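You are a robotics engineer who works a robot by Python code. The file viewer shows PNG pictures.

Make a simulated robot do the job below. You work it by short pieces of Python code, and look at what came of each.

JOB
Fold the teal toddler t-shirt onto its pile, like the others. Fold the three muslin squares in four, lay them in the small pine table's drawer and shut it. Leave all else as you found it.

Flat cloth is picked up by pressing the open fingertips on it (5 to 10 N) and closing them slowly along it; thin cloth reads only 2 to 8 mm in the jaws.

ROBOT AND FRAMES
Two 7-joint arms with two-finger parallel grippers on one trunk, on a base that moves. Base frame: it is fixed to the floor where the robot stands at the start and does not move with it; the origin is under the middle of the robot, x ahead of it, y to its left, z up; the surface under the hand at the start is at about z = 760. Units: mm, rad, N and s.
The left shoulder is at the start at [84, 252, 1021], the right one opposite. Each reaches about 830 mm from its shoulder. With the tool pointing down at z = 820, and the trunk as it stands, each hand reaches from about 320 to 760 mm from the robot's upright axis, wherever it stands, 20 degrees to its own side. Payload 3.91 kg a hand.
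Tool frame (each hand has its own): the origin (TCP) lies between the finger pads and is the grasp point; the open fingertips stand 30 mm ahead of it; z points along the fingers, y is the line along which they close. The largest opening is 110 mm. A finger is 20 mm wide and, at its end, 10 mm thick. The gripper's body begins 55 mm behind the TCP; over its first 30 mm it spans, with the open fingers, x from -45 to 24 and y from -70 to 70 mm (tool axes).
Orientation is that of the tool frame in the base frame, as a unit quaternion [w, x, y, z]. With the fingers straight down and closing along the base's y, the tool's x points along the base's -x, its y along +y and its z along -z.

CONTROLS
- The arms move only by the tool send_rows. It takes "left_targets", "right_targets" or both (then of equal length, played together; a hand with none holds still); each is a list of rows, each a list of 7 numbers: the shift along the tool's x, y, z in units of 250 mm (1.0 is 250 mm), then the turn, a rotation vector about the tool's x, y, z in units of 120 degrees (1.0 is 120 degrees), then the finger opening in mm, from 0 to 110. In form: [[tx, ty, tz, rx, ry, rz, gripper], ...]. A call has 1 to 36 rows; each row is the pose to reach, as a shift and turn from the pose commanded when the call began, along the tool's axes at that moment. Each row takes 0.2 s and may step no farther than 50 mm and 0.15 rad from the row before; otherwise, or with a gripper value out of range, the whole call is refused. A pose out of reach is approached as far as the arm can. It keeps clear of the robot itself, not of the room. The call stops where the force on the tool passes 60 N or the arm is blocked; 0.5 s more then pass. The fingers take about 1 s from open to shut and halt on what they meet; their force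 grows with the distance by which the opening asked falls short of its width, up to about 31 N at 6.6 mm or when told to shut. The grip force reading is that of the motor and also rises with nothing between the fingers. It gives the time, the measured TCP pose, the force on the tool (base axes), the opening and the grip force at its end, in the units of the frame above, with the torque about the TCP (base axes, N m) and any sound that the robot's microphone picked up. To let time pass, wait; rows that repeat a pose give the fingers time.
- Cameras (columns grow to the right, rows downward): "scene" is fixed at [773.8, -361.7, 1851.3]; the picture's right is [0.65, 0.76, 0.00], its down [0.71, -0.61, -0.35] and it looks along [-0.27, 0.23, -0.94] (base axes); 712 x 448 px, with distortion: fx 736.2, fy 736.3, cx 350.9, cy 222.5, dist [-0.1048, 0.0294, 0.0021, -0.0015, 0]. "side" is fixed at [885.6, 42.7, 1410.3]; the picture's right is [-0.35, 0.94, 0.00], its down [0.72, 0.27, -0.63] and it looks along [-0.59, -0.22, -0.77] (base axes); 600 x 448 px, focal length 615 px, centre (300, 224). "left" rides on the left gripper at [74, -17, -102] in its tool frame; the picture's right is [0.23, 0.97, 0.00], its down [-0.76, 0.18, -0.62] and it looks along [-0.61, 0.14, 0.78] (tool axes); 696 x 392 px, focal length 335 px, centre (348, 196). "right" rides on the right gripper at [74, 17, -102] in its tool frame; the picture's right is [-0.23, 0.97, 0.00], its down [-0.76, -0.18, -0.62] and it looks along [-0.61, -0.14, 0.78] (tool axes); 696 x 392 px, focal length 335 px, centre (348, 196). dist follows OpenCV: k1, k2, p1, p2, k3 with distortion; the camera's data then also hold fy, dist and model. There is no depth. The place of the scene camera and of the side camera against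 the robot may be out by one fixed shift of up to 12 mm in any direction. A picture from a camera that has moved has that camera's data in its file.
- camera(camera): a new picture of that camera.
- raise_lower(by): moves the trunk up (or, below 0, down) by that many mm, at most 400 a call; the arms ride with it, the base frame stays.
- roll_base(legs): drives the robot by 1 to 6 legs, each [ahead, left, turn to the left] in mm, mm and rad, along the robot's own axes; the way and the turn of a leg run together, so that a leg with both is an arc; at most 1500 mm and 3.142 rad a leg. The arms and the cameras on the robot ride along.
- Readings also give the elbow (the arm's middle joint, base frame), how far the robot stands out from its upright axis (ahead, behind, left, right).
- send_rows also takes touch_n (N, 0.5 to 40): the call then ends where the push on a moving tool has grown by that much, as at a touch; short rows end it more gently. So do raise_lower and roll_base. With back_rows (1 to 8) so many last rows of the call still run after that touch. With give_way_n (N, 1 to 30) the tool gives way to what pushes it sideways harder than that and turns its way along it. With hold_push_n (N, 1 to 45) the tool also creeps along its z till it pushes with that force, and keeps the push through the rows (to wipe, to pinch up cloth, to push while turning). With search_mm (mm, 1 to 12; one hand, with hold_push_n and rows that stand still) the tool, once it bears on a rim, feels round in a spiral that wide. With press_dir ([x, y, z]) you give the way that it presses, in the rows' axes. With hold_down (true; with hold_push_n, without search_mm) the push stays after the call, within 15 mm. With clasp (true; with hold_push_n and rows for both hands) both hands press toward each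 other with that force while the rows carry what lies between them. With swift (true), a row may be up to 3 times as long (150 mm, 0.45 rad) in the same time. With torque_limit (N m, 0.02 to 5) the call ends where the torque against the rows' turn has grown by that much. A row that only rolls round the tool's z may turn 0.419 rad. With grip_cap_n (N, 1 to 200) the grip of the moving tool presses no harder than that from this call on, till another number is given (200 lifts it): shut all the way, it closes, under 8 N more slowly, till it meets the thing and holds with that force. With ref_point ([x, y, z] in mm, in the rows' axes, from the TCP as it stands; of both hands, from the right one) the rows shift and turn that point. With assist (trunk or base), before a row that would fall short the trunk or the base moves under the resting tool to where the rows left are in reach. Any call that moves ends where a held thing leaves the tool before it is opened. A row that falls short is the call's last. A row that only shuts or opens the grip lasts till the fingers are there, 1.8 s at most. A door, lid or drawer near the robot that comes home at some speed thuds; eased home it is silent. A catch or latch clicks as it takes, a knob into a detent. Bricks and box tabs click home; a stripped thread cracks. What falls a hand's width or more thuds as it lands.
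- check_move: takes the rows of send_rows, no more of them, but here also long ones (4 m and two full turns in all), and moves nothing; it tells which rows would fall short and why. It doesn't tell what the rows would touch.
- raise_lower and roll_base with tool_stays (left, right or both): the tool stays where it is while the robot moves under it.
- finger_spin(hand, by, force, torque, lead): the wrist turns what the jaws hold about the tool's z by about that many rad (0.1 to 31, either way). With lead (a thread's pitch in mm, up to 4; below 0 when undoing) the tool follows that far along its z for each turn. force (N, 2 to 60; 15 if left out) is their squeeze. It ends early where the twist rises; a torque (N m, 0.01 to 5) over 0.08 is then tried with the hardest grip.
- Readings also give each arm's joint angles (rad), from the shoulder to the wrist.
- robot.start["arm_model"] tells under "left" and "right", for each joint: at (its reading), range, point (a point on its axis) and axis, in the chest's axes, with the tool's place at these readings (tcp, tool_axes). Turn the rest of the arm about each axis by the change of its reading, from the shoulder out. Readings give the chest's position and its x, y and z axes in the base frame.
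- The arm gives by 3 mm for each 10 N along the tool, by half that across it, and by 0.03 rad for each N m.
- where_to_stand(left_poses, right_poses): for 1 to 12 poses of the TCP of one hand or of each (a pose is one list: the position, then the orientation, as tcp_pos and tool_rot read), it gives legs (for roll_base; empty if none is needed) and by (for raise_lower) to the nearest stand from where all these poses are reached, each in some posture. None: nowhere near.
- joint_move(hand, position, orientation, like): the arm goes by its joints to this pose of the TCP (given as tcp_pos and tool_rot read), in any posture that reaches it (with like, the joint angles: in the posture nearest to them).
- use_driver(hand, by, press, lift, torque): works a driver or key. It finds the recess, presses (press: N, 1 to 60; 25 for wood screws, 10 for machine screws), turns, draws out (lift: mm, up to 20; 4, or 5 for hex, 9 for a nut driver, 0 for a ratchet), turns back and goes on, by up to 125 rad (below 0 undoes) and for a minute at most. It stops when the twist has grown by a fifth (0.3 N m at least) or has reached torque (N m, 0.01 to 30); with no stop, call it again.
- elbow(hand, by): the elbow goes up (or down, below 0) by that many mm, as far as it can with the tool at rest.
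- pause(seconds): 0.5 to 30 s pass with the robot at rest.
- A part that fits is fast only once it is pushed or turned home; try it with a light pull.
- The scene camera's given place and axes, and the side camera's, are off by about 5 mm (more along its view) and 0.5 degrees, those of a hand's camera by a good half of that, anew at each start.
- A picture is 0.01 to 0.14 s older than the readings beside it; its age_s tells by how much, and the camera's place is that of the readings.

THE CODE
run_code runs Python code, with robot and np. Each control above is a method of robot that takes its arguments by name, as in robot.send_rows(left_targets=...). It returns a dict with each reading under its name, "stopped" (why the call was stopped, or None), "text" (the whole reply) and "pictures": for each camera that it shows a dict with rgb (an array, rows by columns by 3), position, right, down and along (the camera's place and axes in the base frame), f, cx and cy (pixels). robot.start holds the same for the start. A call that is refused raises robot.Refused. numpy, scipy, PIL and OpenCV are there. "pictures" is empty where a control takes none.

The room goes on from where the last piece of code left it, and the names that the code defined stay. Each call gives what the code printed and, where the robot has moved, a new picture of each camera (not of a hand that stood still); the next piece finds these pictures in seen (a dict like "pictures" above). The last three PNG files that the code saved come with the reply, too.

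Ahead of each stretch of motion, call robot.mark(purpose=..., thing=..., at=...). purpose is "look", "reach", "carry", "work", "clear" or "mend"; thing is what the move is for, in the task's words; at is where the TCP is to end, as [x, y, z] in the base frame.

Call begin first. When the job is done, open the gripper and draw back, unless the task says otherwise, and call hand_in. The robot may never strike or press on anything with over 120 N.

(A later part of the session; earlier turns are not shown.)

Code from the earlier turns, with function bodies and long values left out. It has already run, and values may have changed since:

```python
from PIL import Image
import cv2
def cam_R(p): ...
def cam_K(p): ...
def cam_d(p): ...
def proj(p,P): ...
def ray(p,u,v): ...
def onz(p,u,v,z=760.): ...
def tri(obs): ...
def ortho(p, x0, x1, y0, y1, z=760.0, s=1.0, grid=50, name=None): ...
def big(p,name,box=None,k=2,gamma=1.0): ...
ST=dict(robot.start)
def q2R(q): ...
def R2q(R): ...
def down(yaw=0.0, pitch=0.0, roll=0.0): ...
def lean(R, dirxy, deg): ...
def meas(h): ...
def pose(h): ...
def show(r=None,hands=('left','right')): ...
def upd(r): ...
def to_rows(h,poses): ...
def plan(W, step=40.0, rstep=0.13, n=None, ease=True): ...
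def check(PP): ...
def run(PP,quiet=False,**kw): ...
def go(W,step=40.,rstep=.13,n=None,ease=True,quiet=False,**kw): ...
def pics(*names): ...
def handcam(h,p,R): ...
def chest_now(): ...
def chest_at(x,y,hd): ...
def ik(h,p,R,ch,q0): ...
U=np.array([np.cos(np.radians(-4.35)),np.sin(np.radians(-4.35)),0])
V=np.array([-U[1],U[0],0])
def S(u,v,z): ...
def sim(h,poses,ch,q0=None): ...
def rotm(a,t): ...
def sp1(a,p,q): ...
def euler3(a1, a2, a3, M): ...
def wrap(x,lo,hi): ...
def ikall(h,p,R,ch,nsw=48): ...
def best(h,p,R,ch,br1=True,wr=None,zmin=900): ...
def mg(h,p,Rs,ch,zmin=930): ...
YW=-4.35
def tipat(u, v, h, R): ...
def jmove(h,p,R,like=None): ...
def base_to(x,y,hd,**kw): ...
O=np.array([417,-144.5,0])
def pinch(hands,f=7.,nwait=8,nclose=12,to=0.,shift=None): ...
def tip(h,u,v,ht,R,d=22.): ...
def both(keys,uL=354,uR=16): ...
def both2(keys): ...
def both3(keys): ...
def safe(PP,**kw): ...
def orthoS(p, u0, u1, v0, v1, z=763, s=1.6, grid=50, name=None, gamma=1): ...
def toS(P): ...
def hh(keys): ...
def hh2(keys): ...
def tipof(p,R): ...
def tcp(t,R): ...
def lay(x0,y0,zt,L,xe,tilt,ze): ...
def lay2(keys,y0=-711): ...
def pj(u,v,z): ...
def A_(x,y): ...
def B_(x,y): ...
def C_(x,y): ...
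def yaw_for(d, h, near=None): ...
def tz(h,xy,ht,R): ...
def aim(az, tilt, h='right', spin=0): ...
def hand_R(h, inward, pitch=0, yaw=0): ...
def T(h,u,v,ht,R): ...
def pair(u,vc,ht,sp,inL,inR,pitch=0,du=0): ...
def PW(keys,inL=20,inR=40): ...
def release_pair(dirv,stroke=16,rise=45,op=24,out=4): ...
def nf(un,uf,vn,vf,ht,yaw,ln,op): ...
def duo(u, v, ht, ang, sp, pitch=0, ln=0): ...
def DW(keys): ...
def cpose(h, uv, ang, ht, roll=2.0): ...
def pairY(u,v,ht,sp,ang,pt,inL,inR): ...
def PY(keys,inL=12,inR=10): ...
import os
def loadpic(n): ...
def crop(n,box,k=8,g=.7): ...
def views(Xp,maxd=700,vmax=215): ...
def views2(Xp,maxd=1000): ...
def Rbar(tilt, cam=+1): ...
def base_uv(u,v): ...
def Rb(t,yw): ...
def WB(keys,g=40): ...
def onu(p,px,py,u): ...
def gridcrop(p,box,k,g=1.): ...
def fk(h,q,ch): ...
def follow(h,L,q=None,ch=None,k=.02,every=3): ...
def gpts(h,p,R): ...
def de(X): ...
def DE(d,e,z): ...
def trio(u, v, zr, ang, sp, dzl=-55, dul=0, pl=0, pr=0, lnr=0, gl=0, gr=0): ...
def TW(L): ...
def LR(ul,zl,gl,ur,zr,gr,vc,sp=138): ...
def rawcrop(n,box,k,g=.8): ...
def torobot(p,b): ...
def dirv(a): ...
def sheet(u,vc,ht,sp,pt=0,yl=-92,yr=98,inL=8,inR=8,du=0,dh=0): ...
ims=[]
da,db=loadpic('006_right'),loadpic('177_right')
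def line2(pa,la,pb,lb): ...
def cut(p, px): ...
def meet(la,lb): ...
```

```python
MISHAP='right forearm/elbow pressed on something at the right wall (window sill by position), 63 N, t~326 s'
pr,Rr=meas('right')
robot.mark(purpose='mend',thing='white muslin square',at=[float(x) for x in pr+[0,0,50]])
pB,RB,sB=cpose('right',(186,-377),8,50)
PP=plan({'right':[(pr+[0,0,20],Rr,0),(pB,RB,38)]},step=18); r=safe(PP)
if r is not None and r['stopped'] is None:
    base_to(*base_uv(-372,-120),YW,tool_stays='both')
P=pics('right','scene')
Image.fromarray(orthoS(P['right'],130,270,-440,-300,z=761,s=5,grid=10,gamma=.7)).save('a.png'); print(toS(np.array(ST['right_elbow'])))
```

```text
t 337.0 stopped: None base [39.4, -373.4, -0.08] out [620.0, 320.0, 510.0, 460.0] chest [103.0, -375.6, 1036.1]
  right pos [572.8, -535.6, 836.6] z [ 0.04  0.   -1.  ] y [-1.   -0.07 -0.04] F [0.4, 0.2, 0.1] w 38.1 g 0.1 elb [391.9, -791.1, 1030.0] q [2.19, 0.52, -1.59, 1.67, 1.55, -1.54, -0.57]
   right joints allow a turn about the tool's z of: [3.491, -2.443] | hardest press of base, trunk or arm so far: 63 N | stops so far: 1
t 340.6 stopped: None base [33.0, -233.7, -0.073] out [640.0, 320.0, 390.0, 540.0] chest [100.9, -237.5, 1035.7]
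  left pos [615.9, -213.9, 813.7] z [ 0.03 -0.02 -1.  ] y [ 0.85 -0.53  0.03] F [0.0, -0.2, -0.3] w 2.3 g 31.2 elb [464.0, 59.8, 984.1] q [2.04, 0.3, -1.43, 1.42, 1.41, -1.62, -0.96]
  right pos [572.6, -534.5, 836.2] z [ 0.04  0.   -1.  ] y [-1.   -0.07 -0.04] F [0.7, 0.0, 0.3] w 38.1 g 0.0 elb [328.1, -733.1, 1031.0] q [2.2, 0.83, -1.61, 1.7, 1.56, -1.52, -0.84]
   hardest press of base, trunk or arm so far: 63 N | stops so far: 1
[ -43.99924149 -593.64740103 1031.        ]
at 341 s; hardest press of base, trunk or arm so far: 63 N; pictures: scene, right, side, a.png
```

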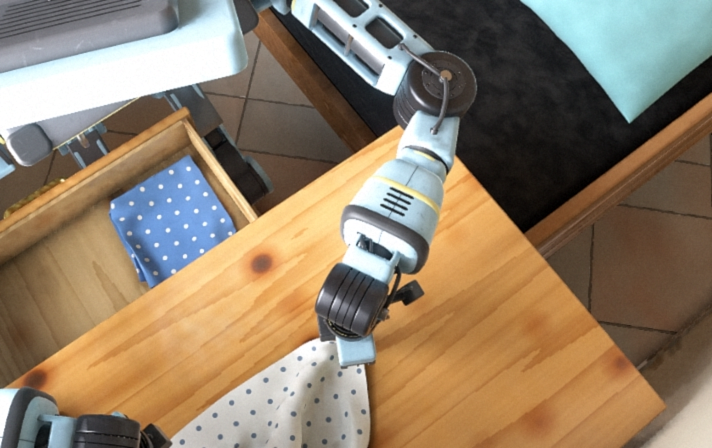

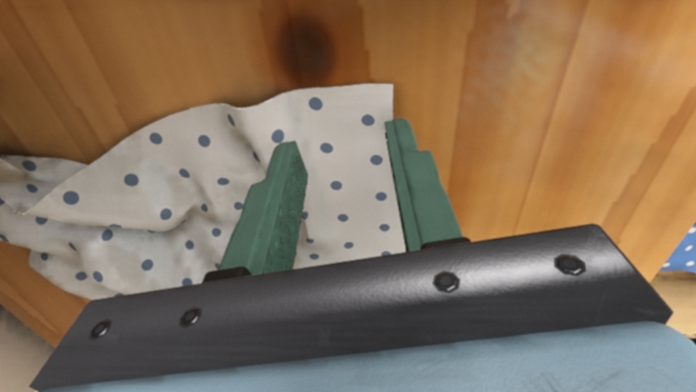

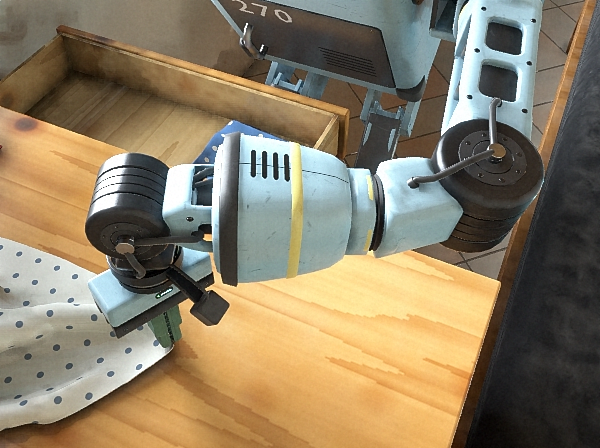

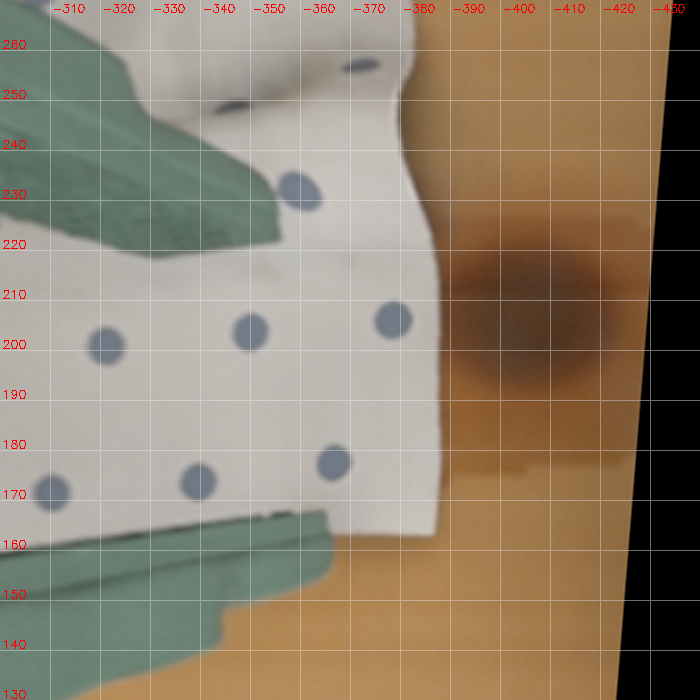

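```python
def elbow_ok(PP,ch=None,q=None,lim=-612):
    if 'right' not in PP: return True
    o=follow('right',PP['right'],q=q,ch=ch,every=0); E=np.array([toS(x[3]) for x in o]); i=E[:,1].argmin()
    bad=(E[:,1]<lim)&(E[:,2]<1090)|(E[:,1]<-655)
    if bad.any(): print('ELBOW NEAR SILL',E[i].round()); return False
    return True
def safe(PP,**kw):
    c=check(PP)
    if 'every row is in reach' not in c:
        print('NOT RUN:',c); return None
    if not elbow_ok(PP): return None
    r=run(PP,**kw)
    if r['stopped'] and kw.get('quiet'): print('STOPPED',r['stopped'],[l for l in r['text'].split('\n') if 'stop' in l or 'leant' in l])
    return r
def good(r): return r is not None and r['stopped'] is None
pB,RB,sB=cpose('right',(176.5,-375.5),7,4,roll=1.5)
robot.mark(purpose='mend',thing='white muslin square',at=[float(x) for x in pB])
PP=plan({'right':[(pB+[0,0,18],RB,38),(pB,RB,38)]},step=18); r=safe(PP,quiet=True)
if good(r): r=pinch(('right',),f=7,nwait=6,nclose=12,shift={'right':sB*11})
print(toS(tipof(*meas('left'))),toS(tipof(*meas('right'))),toS(np.array(ST['right_elbow'])))
```

```text
t 350.6 stopped: None base [33.0, -233.6, -0.073] out [640.0, 320.0, 390.0, 540.0] chest [100.1, -237.4, 1035.5]
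  right pos [574.9, -531.4, 787.1] z [ 0.03 -0.   -1.  ] y [-1.   -0.05 -0.03] F [-0.5, -1.2, 6.5] w 3.5 g 7.6 elb [333.0, -727.1, 1007.2] q [2.11, 0.8, -1.62, 1.67, 1.49, -1.46, -0.83]
   right joints allow a turn about the tool's z of: [3.84, -2.094] | hardest press of base, trunk or arm so far: 63 N | stops so far: 1
[203.98748062 -54.64025928 784.11733705] [ 187.64352226 -373.80746816  757.11211336] [ -39.56845025 -587.29302545 1007.2       ]
at 351 s; hardest press of base, trunk or arm so far: 63 N; pictures: scene, right, side
```

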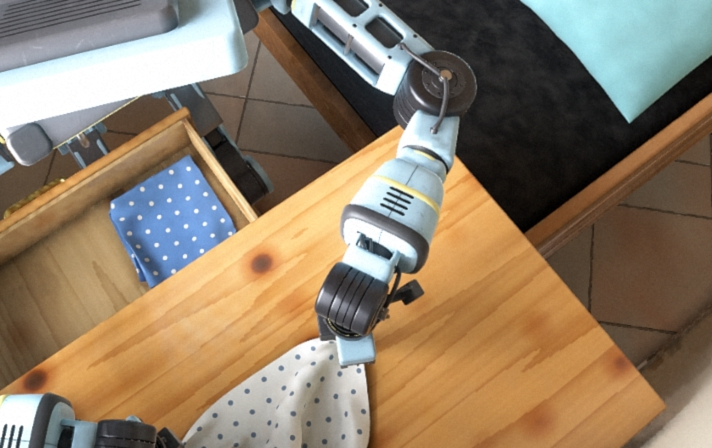

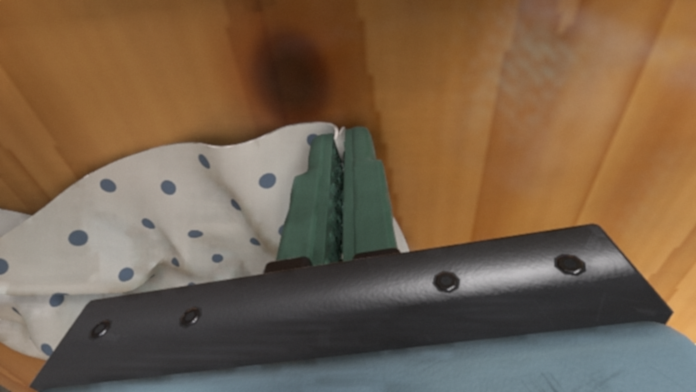

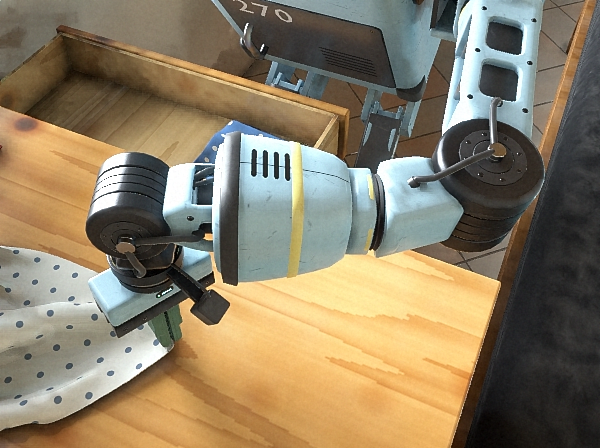

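```python
K=[sheet(196,-213,40,321,0,-114,97,1,1,8,8),sheet(205,-190,150,326,4,-100,98,5,5,3)]
robot.mark(purpose='work',thing='white muslin square',at=[float(x) for x in sheet(215,-115,368,329,12)[1][0]])
K2=K+[sheet(215,-145,280,328,9),sheet(215,-115,368,328,12)]
PP=plan(TW(K2),step=28); print(len(PP['left']))
r=safe(PP)
P=pics('scene','side','left','right')
```

```text
16
t 354.3 stopped: None base [33.1, -233.6, -0.073] out [630.0, 320.0, 440.0, 450.0] chest [100.7, -237.3, 1035.5]
  left pos [630.5, -108.3, 1161.0] z [ 0.19 -0.15 -0.97] y [ 0.97 -0.11  0.21] F [0.1, -0.5, -0.5] w 2.3 g 31.4 elb [424.0, 104.8, 1166.1] q [2.61, 0.43, -1.25, 1.17, 1.72, -1.94, -0.78]
  right pos [604.9, -445.0, 1154.0] z [ 0.21  0.13 -0.97] y [-0.97 -0.06 -0.22] F [0.4, -0.1, 0.3] w 2.9 g 5.4 elb [361.2, -633.0, 1173.2] q [2.65, 0.47, -1.36, 1.2, 1.79, -1.87, -0.88]
   left joints allow a turn about the tool's z of: [2.094, -3.84] | right joints allow a turn about the tool's z of: [4.014, -2.094] | hardest press of base, trunk or arm so far: 63 N | stops so far: 1
at 356 s; hardest press of base, trunk or arm so far: 63 N; pictures: scene, right, left, side
```

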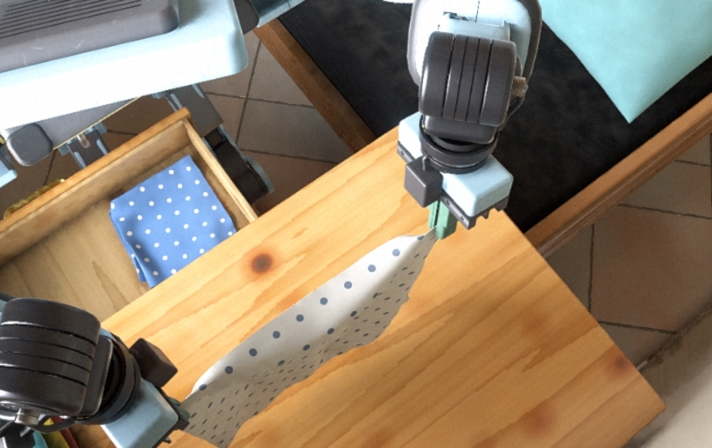

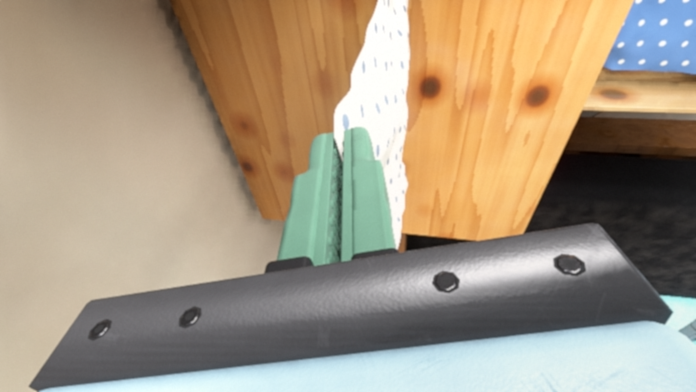

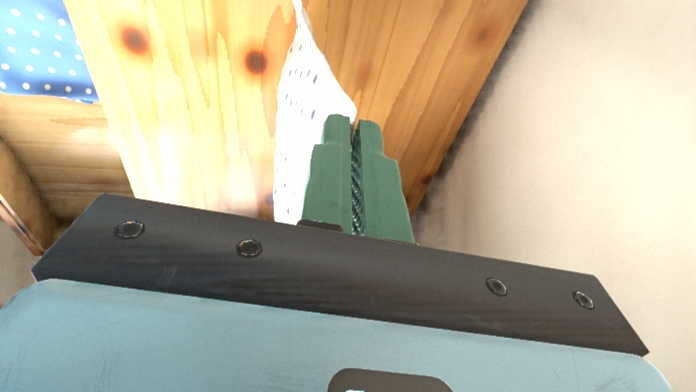

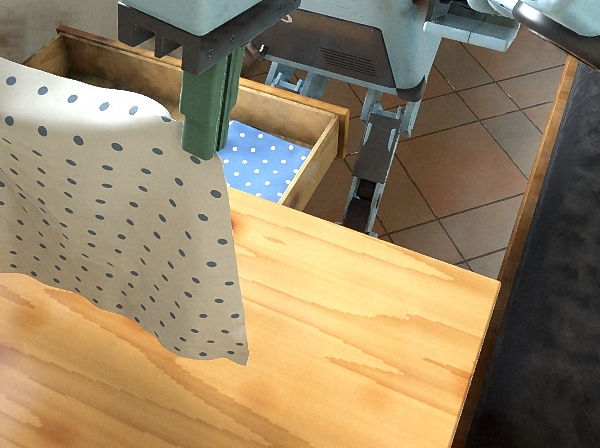

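```python
Image.fromarray(gridcrop(P['scene'],(160,200,470,448),4)).save('a.png'); Image.fromarray(gridcrop(P['side'],(0,40,300,400),3)).save('b.png')
sd=P['side']
for u in(205,215,225): print(u,[onu(sd,*q,u).round().tolist() for q in[(247,365),(180,357),(100,310),(10,274)]])
```

```text
205 [[205.0, 45.0, 809.0], [205.0, -48.0, 750.0], [205.0, -153.0, 784.0], [205.0, -294.0, 773.0]]
215 [[215.0, 53.0, 833.0], [215.0, -37.0, 777.0], [215.0, -138.0, 809.0], [215.0, -273.0, 798.0]]
225 [[225.0, 60.0, 857.0], [225.0, -26.0, 803.0], [225.0, -122.0, 834.0], [225.0, -252.0, 824.0]]
at 356 s; hardest press of base, trunk or arm so far: 63 N; pictures: a.png, b.png
```

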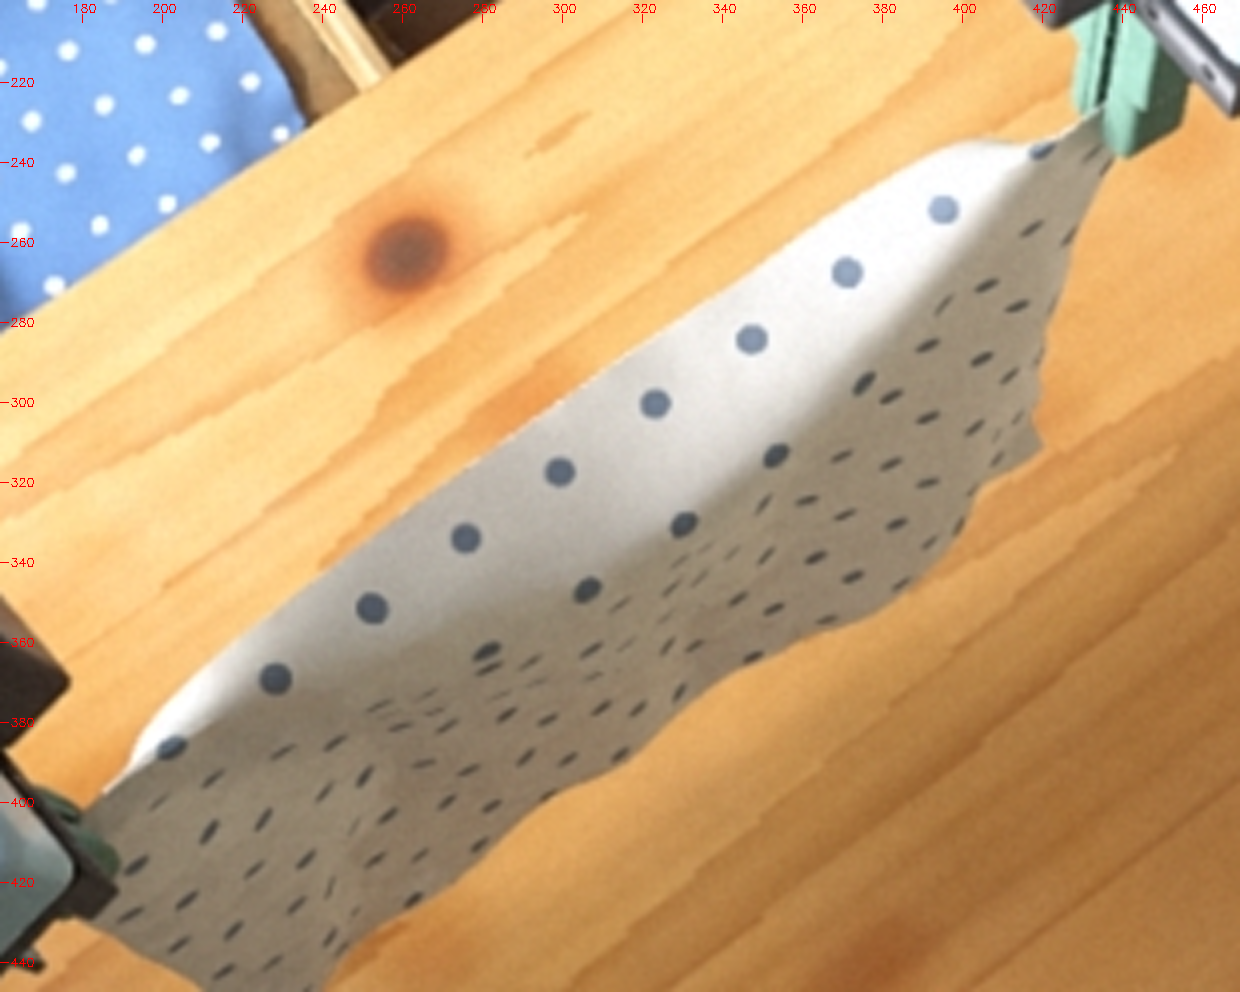

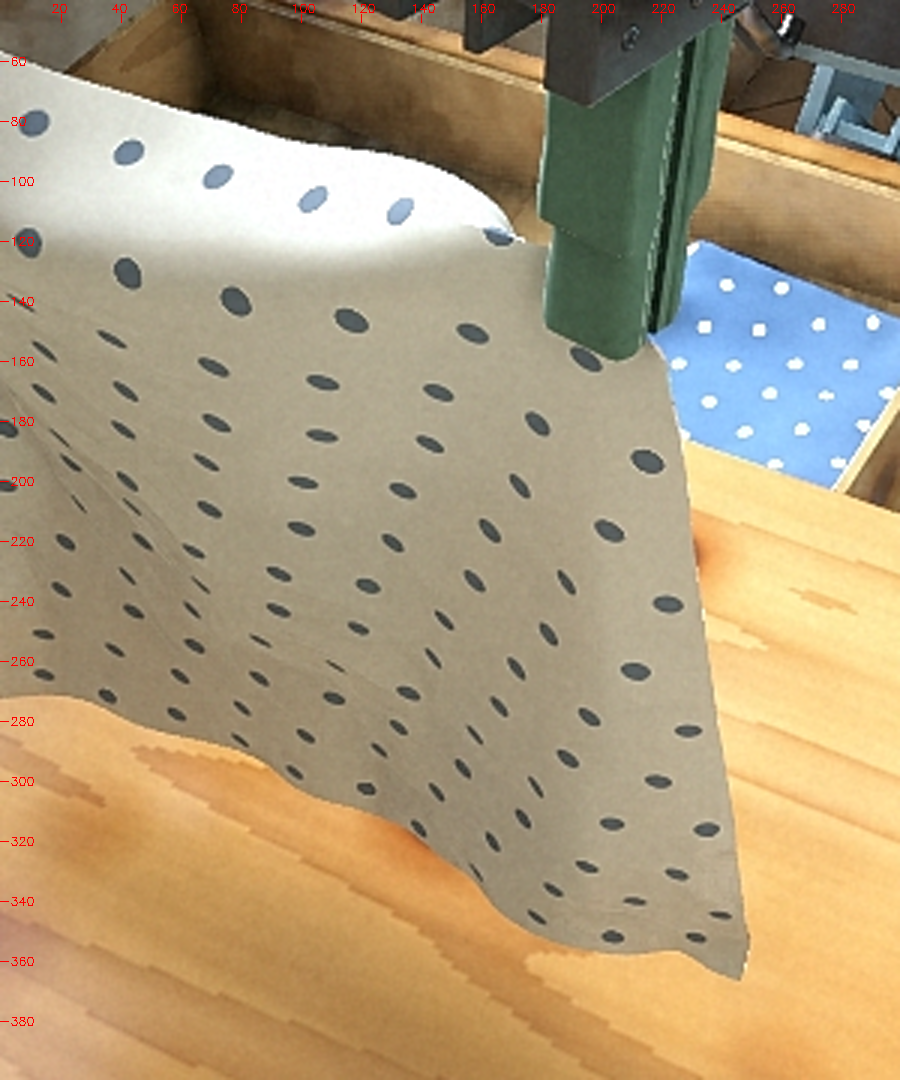

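```python
X,e=tri([(P['scene'],420,311),(P['side'],246,366)]); print(toS(X).round(),e)
import linecache
cells=[(k,''.join(v[2])) for k,v in linecache.cache.items() if len(v)==4 and 'robot.' in ''.join(v[2]) and not os.path.exists(k)]
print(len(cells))
sel=[c for c in cells if ('PY(' in c[1] or 'PW(' in c[1]) and 'blue' in c[1]]
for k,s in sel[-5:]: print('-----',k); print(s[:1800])
```

```text
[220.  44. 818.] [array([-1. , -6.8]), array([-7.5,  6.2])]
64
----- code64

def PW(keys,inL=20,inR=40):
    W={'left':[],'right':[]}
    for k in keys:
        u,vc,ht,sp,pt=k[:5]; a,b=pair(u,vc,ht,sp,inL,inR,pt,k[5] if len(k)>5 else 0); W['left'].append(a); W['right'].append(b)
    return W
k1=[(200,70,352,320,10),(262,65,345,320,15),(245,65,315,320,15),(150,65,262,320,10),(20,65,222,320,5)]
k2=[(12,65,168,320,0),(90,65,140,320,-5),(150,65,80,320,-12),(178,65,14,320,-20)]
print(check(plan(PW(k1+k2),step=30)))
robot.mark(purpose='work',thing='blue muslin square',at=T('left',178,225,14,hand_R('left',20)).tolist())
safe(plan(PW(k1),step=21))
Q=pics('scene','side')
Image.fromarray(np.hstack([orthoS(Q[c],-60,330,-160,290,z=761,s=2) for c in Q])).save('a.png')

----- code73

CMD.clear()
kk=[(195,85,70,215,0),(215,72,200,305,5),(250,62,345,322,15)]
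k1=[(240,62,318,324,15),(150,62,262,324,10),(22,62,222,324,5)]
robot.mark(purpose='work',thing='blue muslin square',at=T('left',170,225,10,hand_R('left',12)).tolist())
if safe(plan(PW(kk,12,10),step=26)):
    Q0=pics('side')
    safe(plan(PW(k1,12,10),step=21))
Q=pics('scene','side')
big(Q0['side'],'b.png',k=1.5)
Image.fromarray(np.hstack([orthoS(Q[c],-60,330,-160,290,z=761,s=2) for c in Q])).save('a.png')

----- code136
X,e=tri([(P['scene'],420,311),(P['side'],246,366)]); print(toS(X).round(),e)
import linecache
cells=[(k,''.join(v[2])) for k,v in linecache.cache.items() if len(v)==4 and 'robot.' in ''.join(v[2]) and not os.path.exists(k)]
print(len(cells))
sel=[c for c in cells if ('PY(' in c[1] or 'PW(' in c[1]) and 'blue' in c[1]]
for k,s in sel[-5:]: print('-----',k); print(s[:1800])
at 356 s; hardest press of base, trunk or arm so far: 63 N; pictures: none, as the robot has not moved
```

```python
cd=dict(cells)
for i in range(74,80):
    k='code%d'%i
    if k in cd: print('-----',k); print(cd[k][:1600])
big(loadpic('330_scene'),'a.png',k=1.5); big(loadpic('335_scene'),'b.png',k=1.5)
```

```text
----- code76

dF=Rot.from_euler('z',17.5,degrees=True).apply(U)
robot.mark(purpose='clear',thing='blue muslin square',at=S(200,120,900).tolist())
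safe(plan(release_pair(dF,stroke=12,out=0),step=11,ease=False),quiet=True)
safe(plan({'left':[(S(215,110,900),down(YW-120),36)],'right':[(S(150,-170,900),down(YW+65),36)]},step=38))
Q=pics('scene','side')
Image.fromarray(np.hstack([orthoS(Q[c],-80,300,-220,230,z=762,s=2) for c in Q])).save('a.png')
import glob
fs=sorted(glob.glob('pics/*_right.json'),key=lambda s:int(os.path.basename(s).split('_')[0])); print(len(fs),open(fs[-1]).read()[:600])
at 356 s; hardest press of base, trunk or arm so far: 63 N; pictures: a.png, b.png
```

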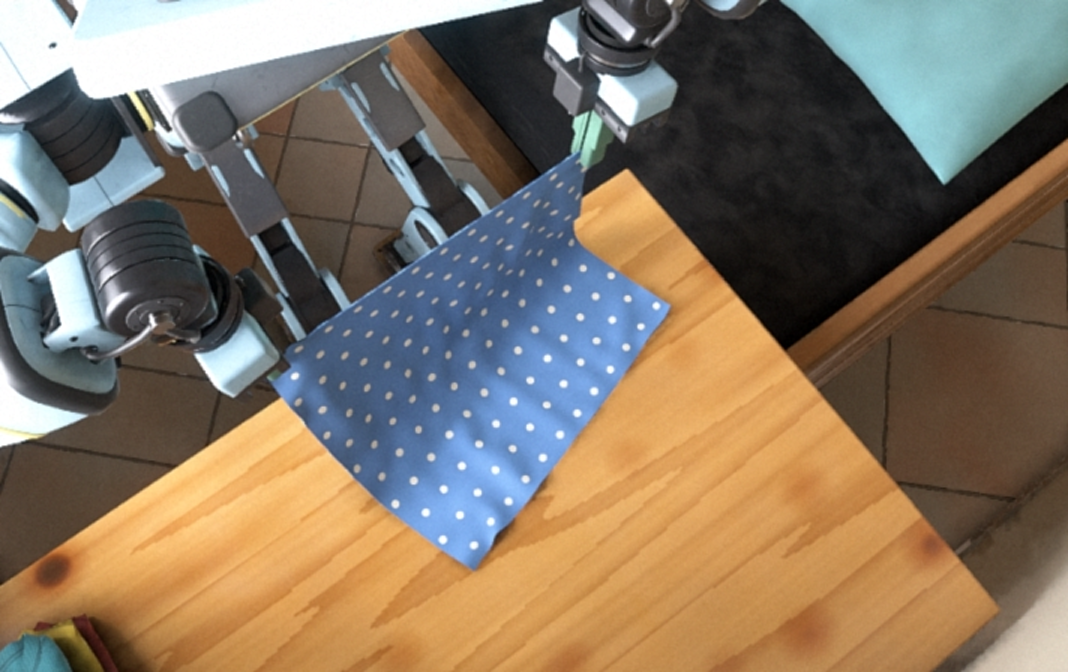

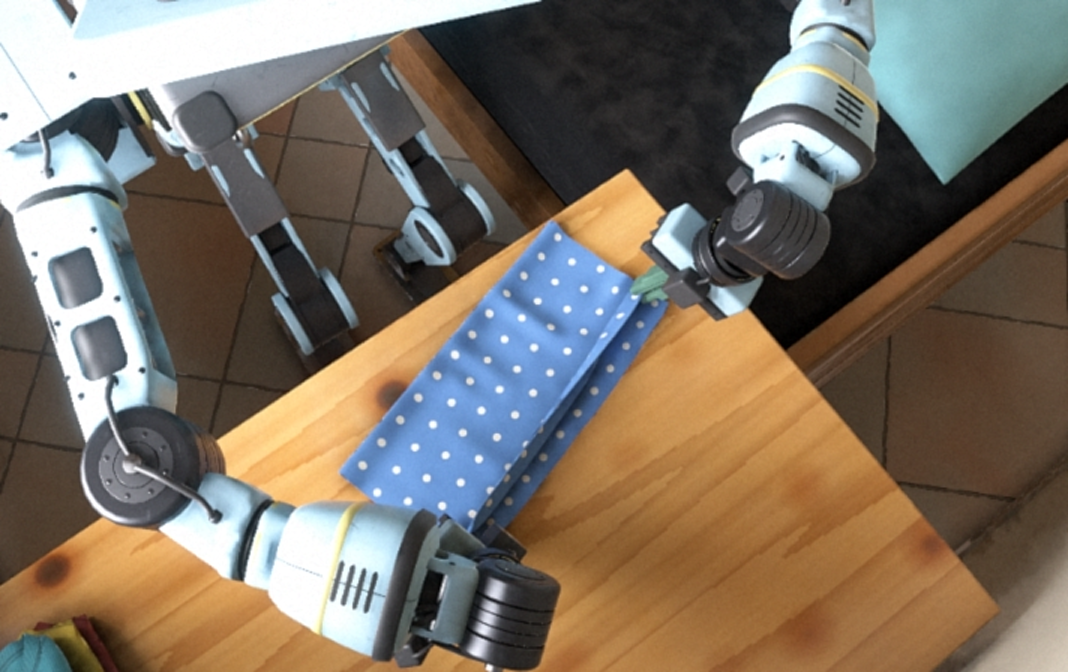

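```python
K=[sheet(255,-115,348,331,16),sheet(243,-115,316,331,15),sheet(150,-115,258,331,10),sheet(26,-115,214,331,5)]
robot.mark(purpose='work',thing='white muslin square',at=[float(x) for x in K[-1][1][0]])
r=safe(plan(TW(K),step=21))
Q=pics('scene','side')
Image.fromarray(np.hstack([orthoS(Q[c],-60,330,-330,110,z=761,s=1.8) for c in Q])).save('a.png')
```

```text
t 361.2 stopped: None base [33.0, -233.6, -0.073] out [450.0, 320.0, 550.0, 550.0] chest [100.5, -237.3, 1035.9]
  left pos [445.5, -91.8, 1007.3] z [ 0.07 -0.15 -0.99] y [ 0.99 -0.11  0.09] F [0.2, -0.5, -0.2] w 2.3 g 31.2 elb [388.0, 223.0, 1087.8] q [2.39, 0.84, -1.23, 2.18, 1.94, -1.73, -0.19]
  right pos [419.2, -431.0, 999.9] z [ 0.1   0.13 -0.99] y [-0.99 -0.06 -0.11] F [0.3, -0.1, 0.4] w 2.9 g 5.3 elb [307.9, -738.1, 1102.1] q [2.47, 0.86, -1.34, 2.2, 1.94, -1.66, -0.3]
   left joints allow a turn about the tool's z of: [2.793, -3.316] | right joints allow a turn about the tool's z of: [3.316, -2.793] | hardest press of base, trunk or arm so far: 63 N | stops so far: 1
at 361 s; hardest press of base, trunk or arm so far: 63 N; pictures: scene, right, left, side, a.png
```

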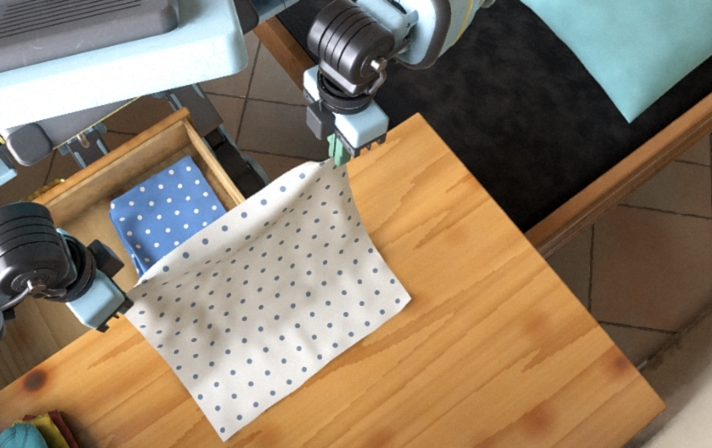

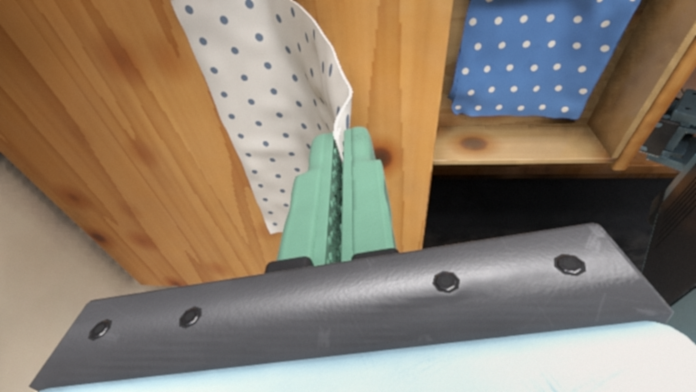

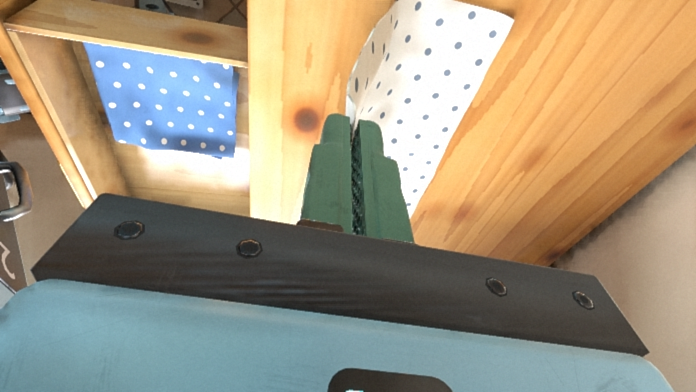

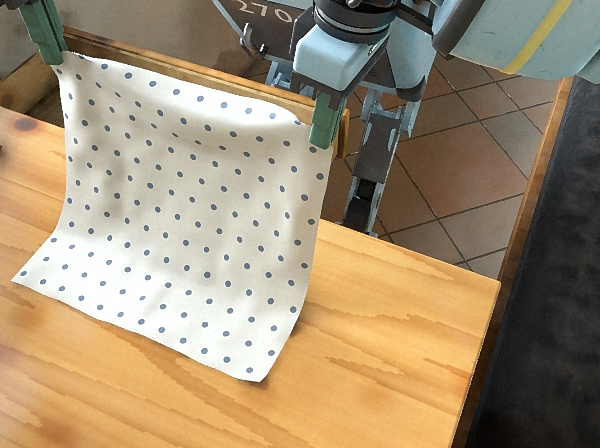

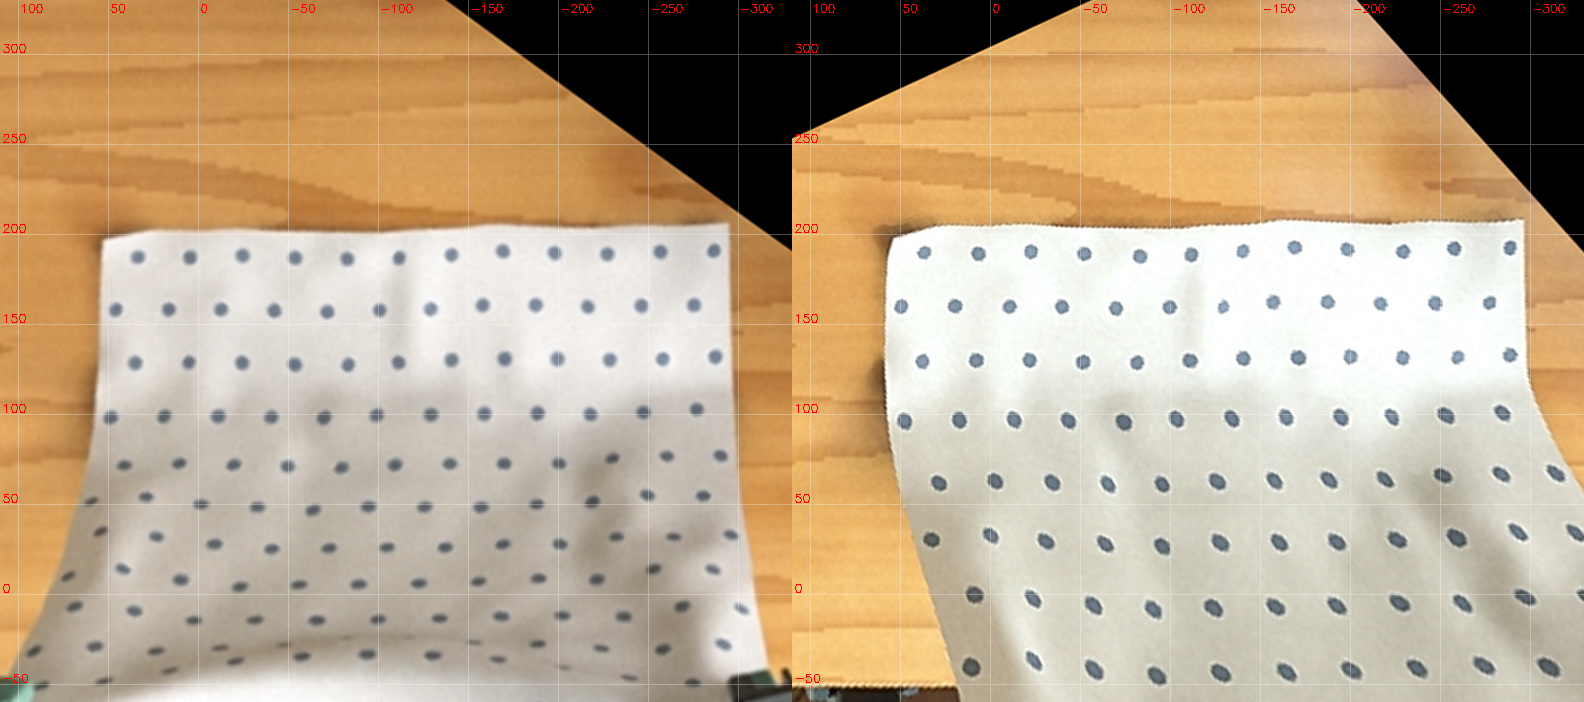

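```python
K=[sheet(40,-115,170,332,0),sheet(100,-115,136,332,-6,du=-1),sheet(150,-115,72,332,-15,du=-2),sheet(169,-115,22,332,-24,du=-2),sheet(171,-115,9,332,-26,du=-2)]
robot.mark(purpose='work',thing='white muslin square',at=[float(x) for x in K[-1][1][0]])
r=safe(plan(TW(K),step=22))
Q=pics('scene','side','left','right')
Image.fromarray(np.hstack([orthoS(Q[c],-60,330,-330,110,z=762,s=1.8) for c in('scene','side')])).save('a.png')
```

```text
t 365.5 stopped: None base [33.0, -233.6, -0.073] out [710.0, 320.0, 440.0, 440.0] chest [100.3, -237.6, 1037.0]
  left pos [602.9, -103.4, 799.5] z [-0.44 -0.1  -0.89] y [ 0.89 -0.1  -0.43] F [-0.2, -1.1, 1.7] w 2.3 g 31.6 elb [451.2, 114.0, 980.1] q [2.01, 0.47, -1.47, 1.2, 1.84, -1.79, -0.81]
  right pos [581.6, -444.2, 792.5] z [-0.42  0.18 -0.89] y [-0.91 -0.07  0.41] F [0.2, 0.0, 0.5] w 2.9 g 4.9 elb [397.0, -635.1, 988.9] q [2.05, 0.46, -1.56, 1.17, 1.9, -1.73, -0.95]
   left joints allow a turn about the tool's z of: [2.094, -4.189] | right joints allow a turn about the tool's z of: [4.189, -2.094] | hardest press of base, trunk or arm so far: 63 N | stops so far: 1
at 366 s; hardest press of base, trunk or arm so far: 63 N; pictures: scene, right, left, side, a.png
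```

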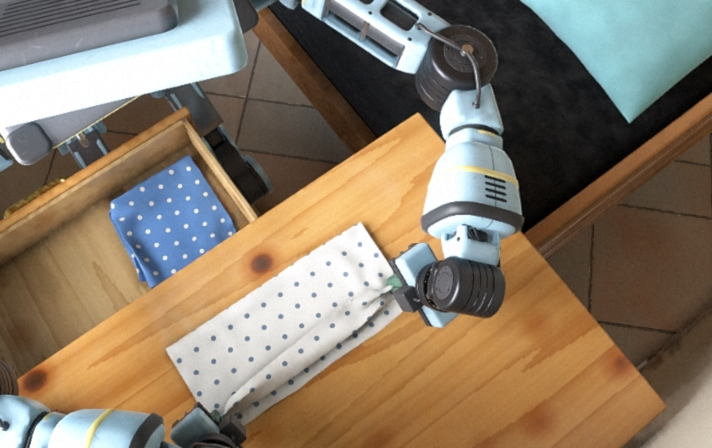

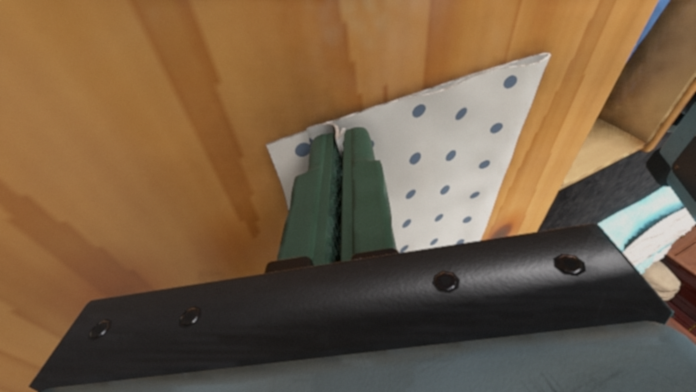

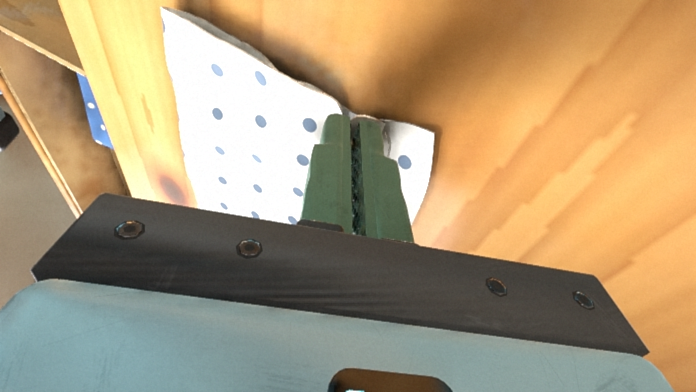

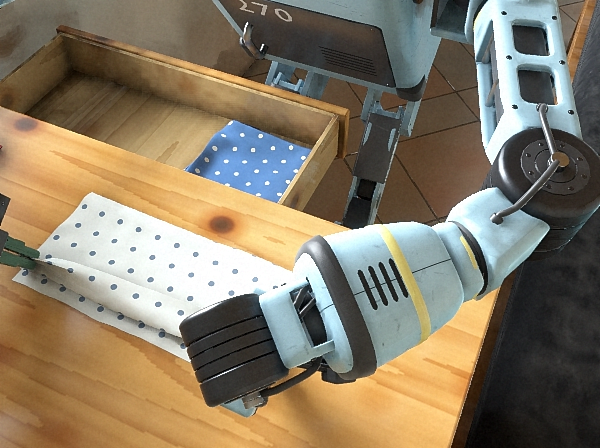

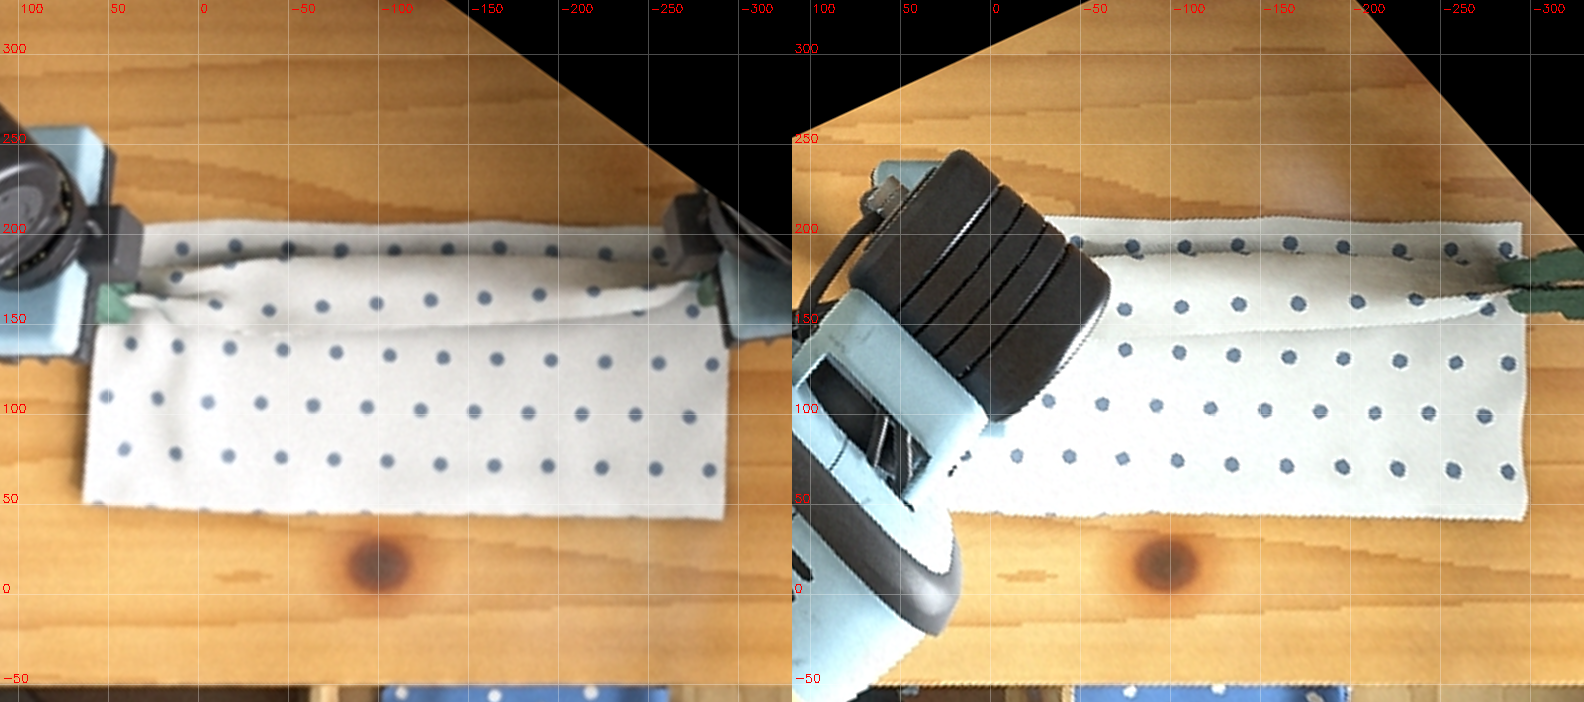

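```python
K=[sheet(172,-115,24,335,-30,du=-2),sheet(178,-115,36,338,-38,du=-2)]
robot.mark(purpose='mend',thing='white muslin square',at=[float(x) for x in K[-1][1][0]])
r=safe(plan(TW(K),step=9,rstep=.06))
Q=pics('scene','side','left','right')
Image.fromarray(np.hstack([orthoS(Q[c],-60,330,-330,110,z=762,s=1.8) for c in('scene','side')])).save('a.png'); big(Q['side'],'b.png',(0,170,260,380),k=4)
```

```text
t 367.2 stopped: None base [33.0, -233.6, -0.073] out [750.0, 320.0, 390.0, 390.0] chest [100.8, -237.3, 1034.0]
  left pos [615.5, -101.7, 823.4] z [-0.62 -0.09 -0.78] y [ 0.78 -0.09 -0.61] F [0.0, -1.4, -0.4] w 2.3 g 31.0 elb [465.1, 66.1, 999.0] q [2.1, 0.32, -1.61, 0.86, 2.05, -1.96, -0.94]
  right pos [593.4, -447.8, 816.9] z [-0.59  0.19 -0.78] y [-0.8  -0.07  0.59] F [0.3, 0.6, 0.1] w 2.9 g 5.3 elb [416.8, -587.1, 990.9] q [2.07, 0.31, -1.56, 0.82, 2.0, -1.98, -1.05]
   left joints allow a turn about the tool's z of: [2.094, -4.189] | right joints allow a turn about the tool's z of: [4.189, -1.92] | hardest press of base, trunk or arm so far: 63 N | stops so far: 1
at 367 s; hardest press of base, trunk or arm so far: 63 N; pictures: scene, right, left, side, a.png, b.png
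```

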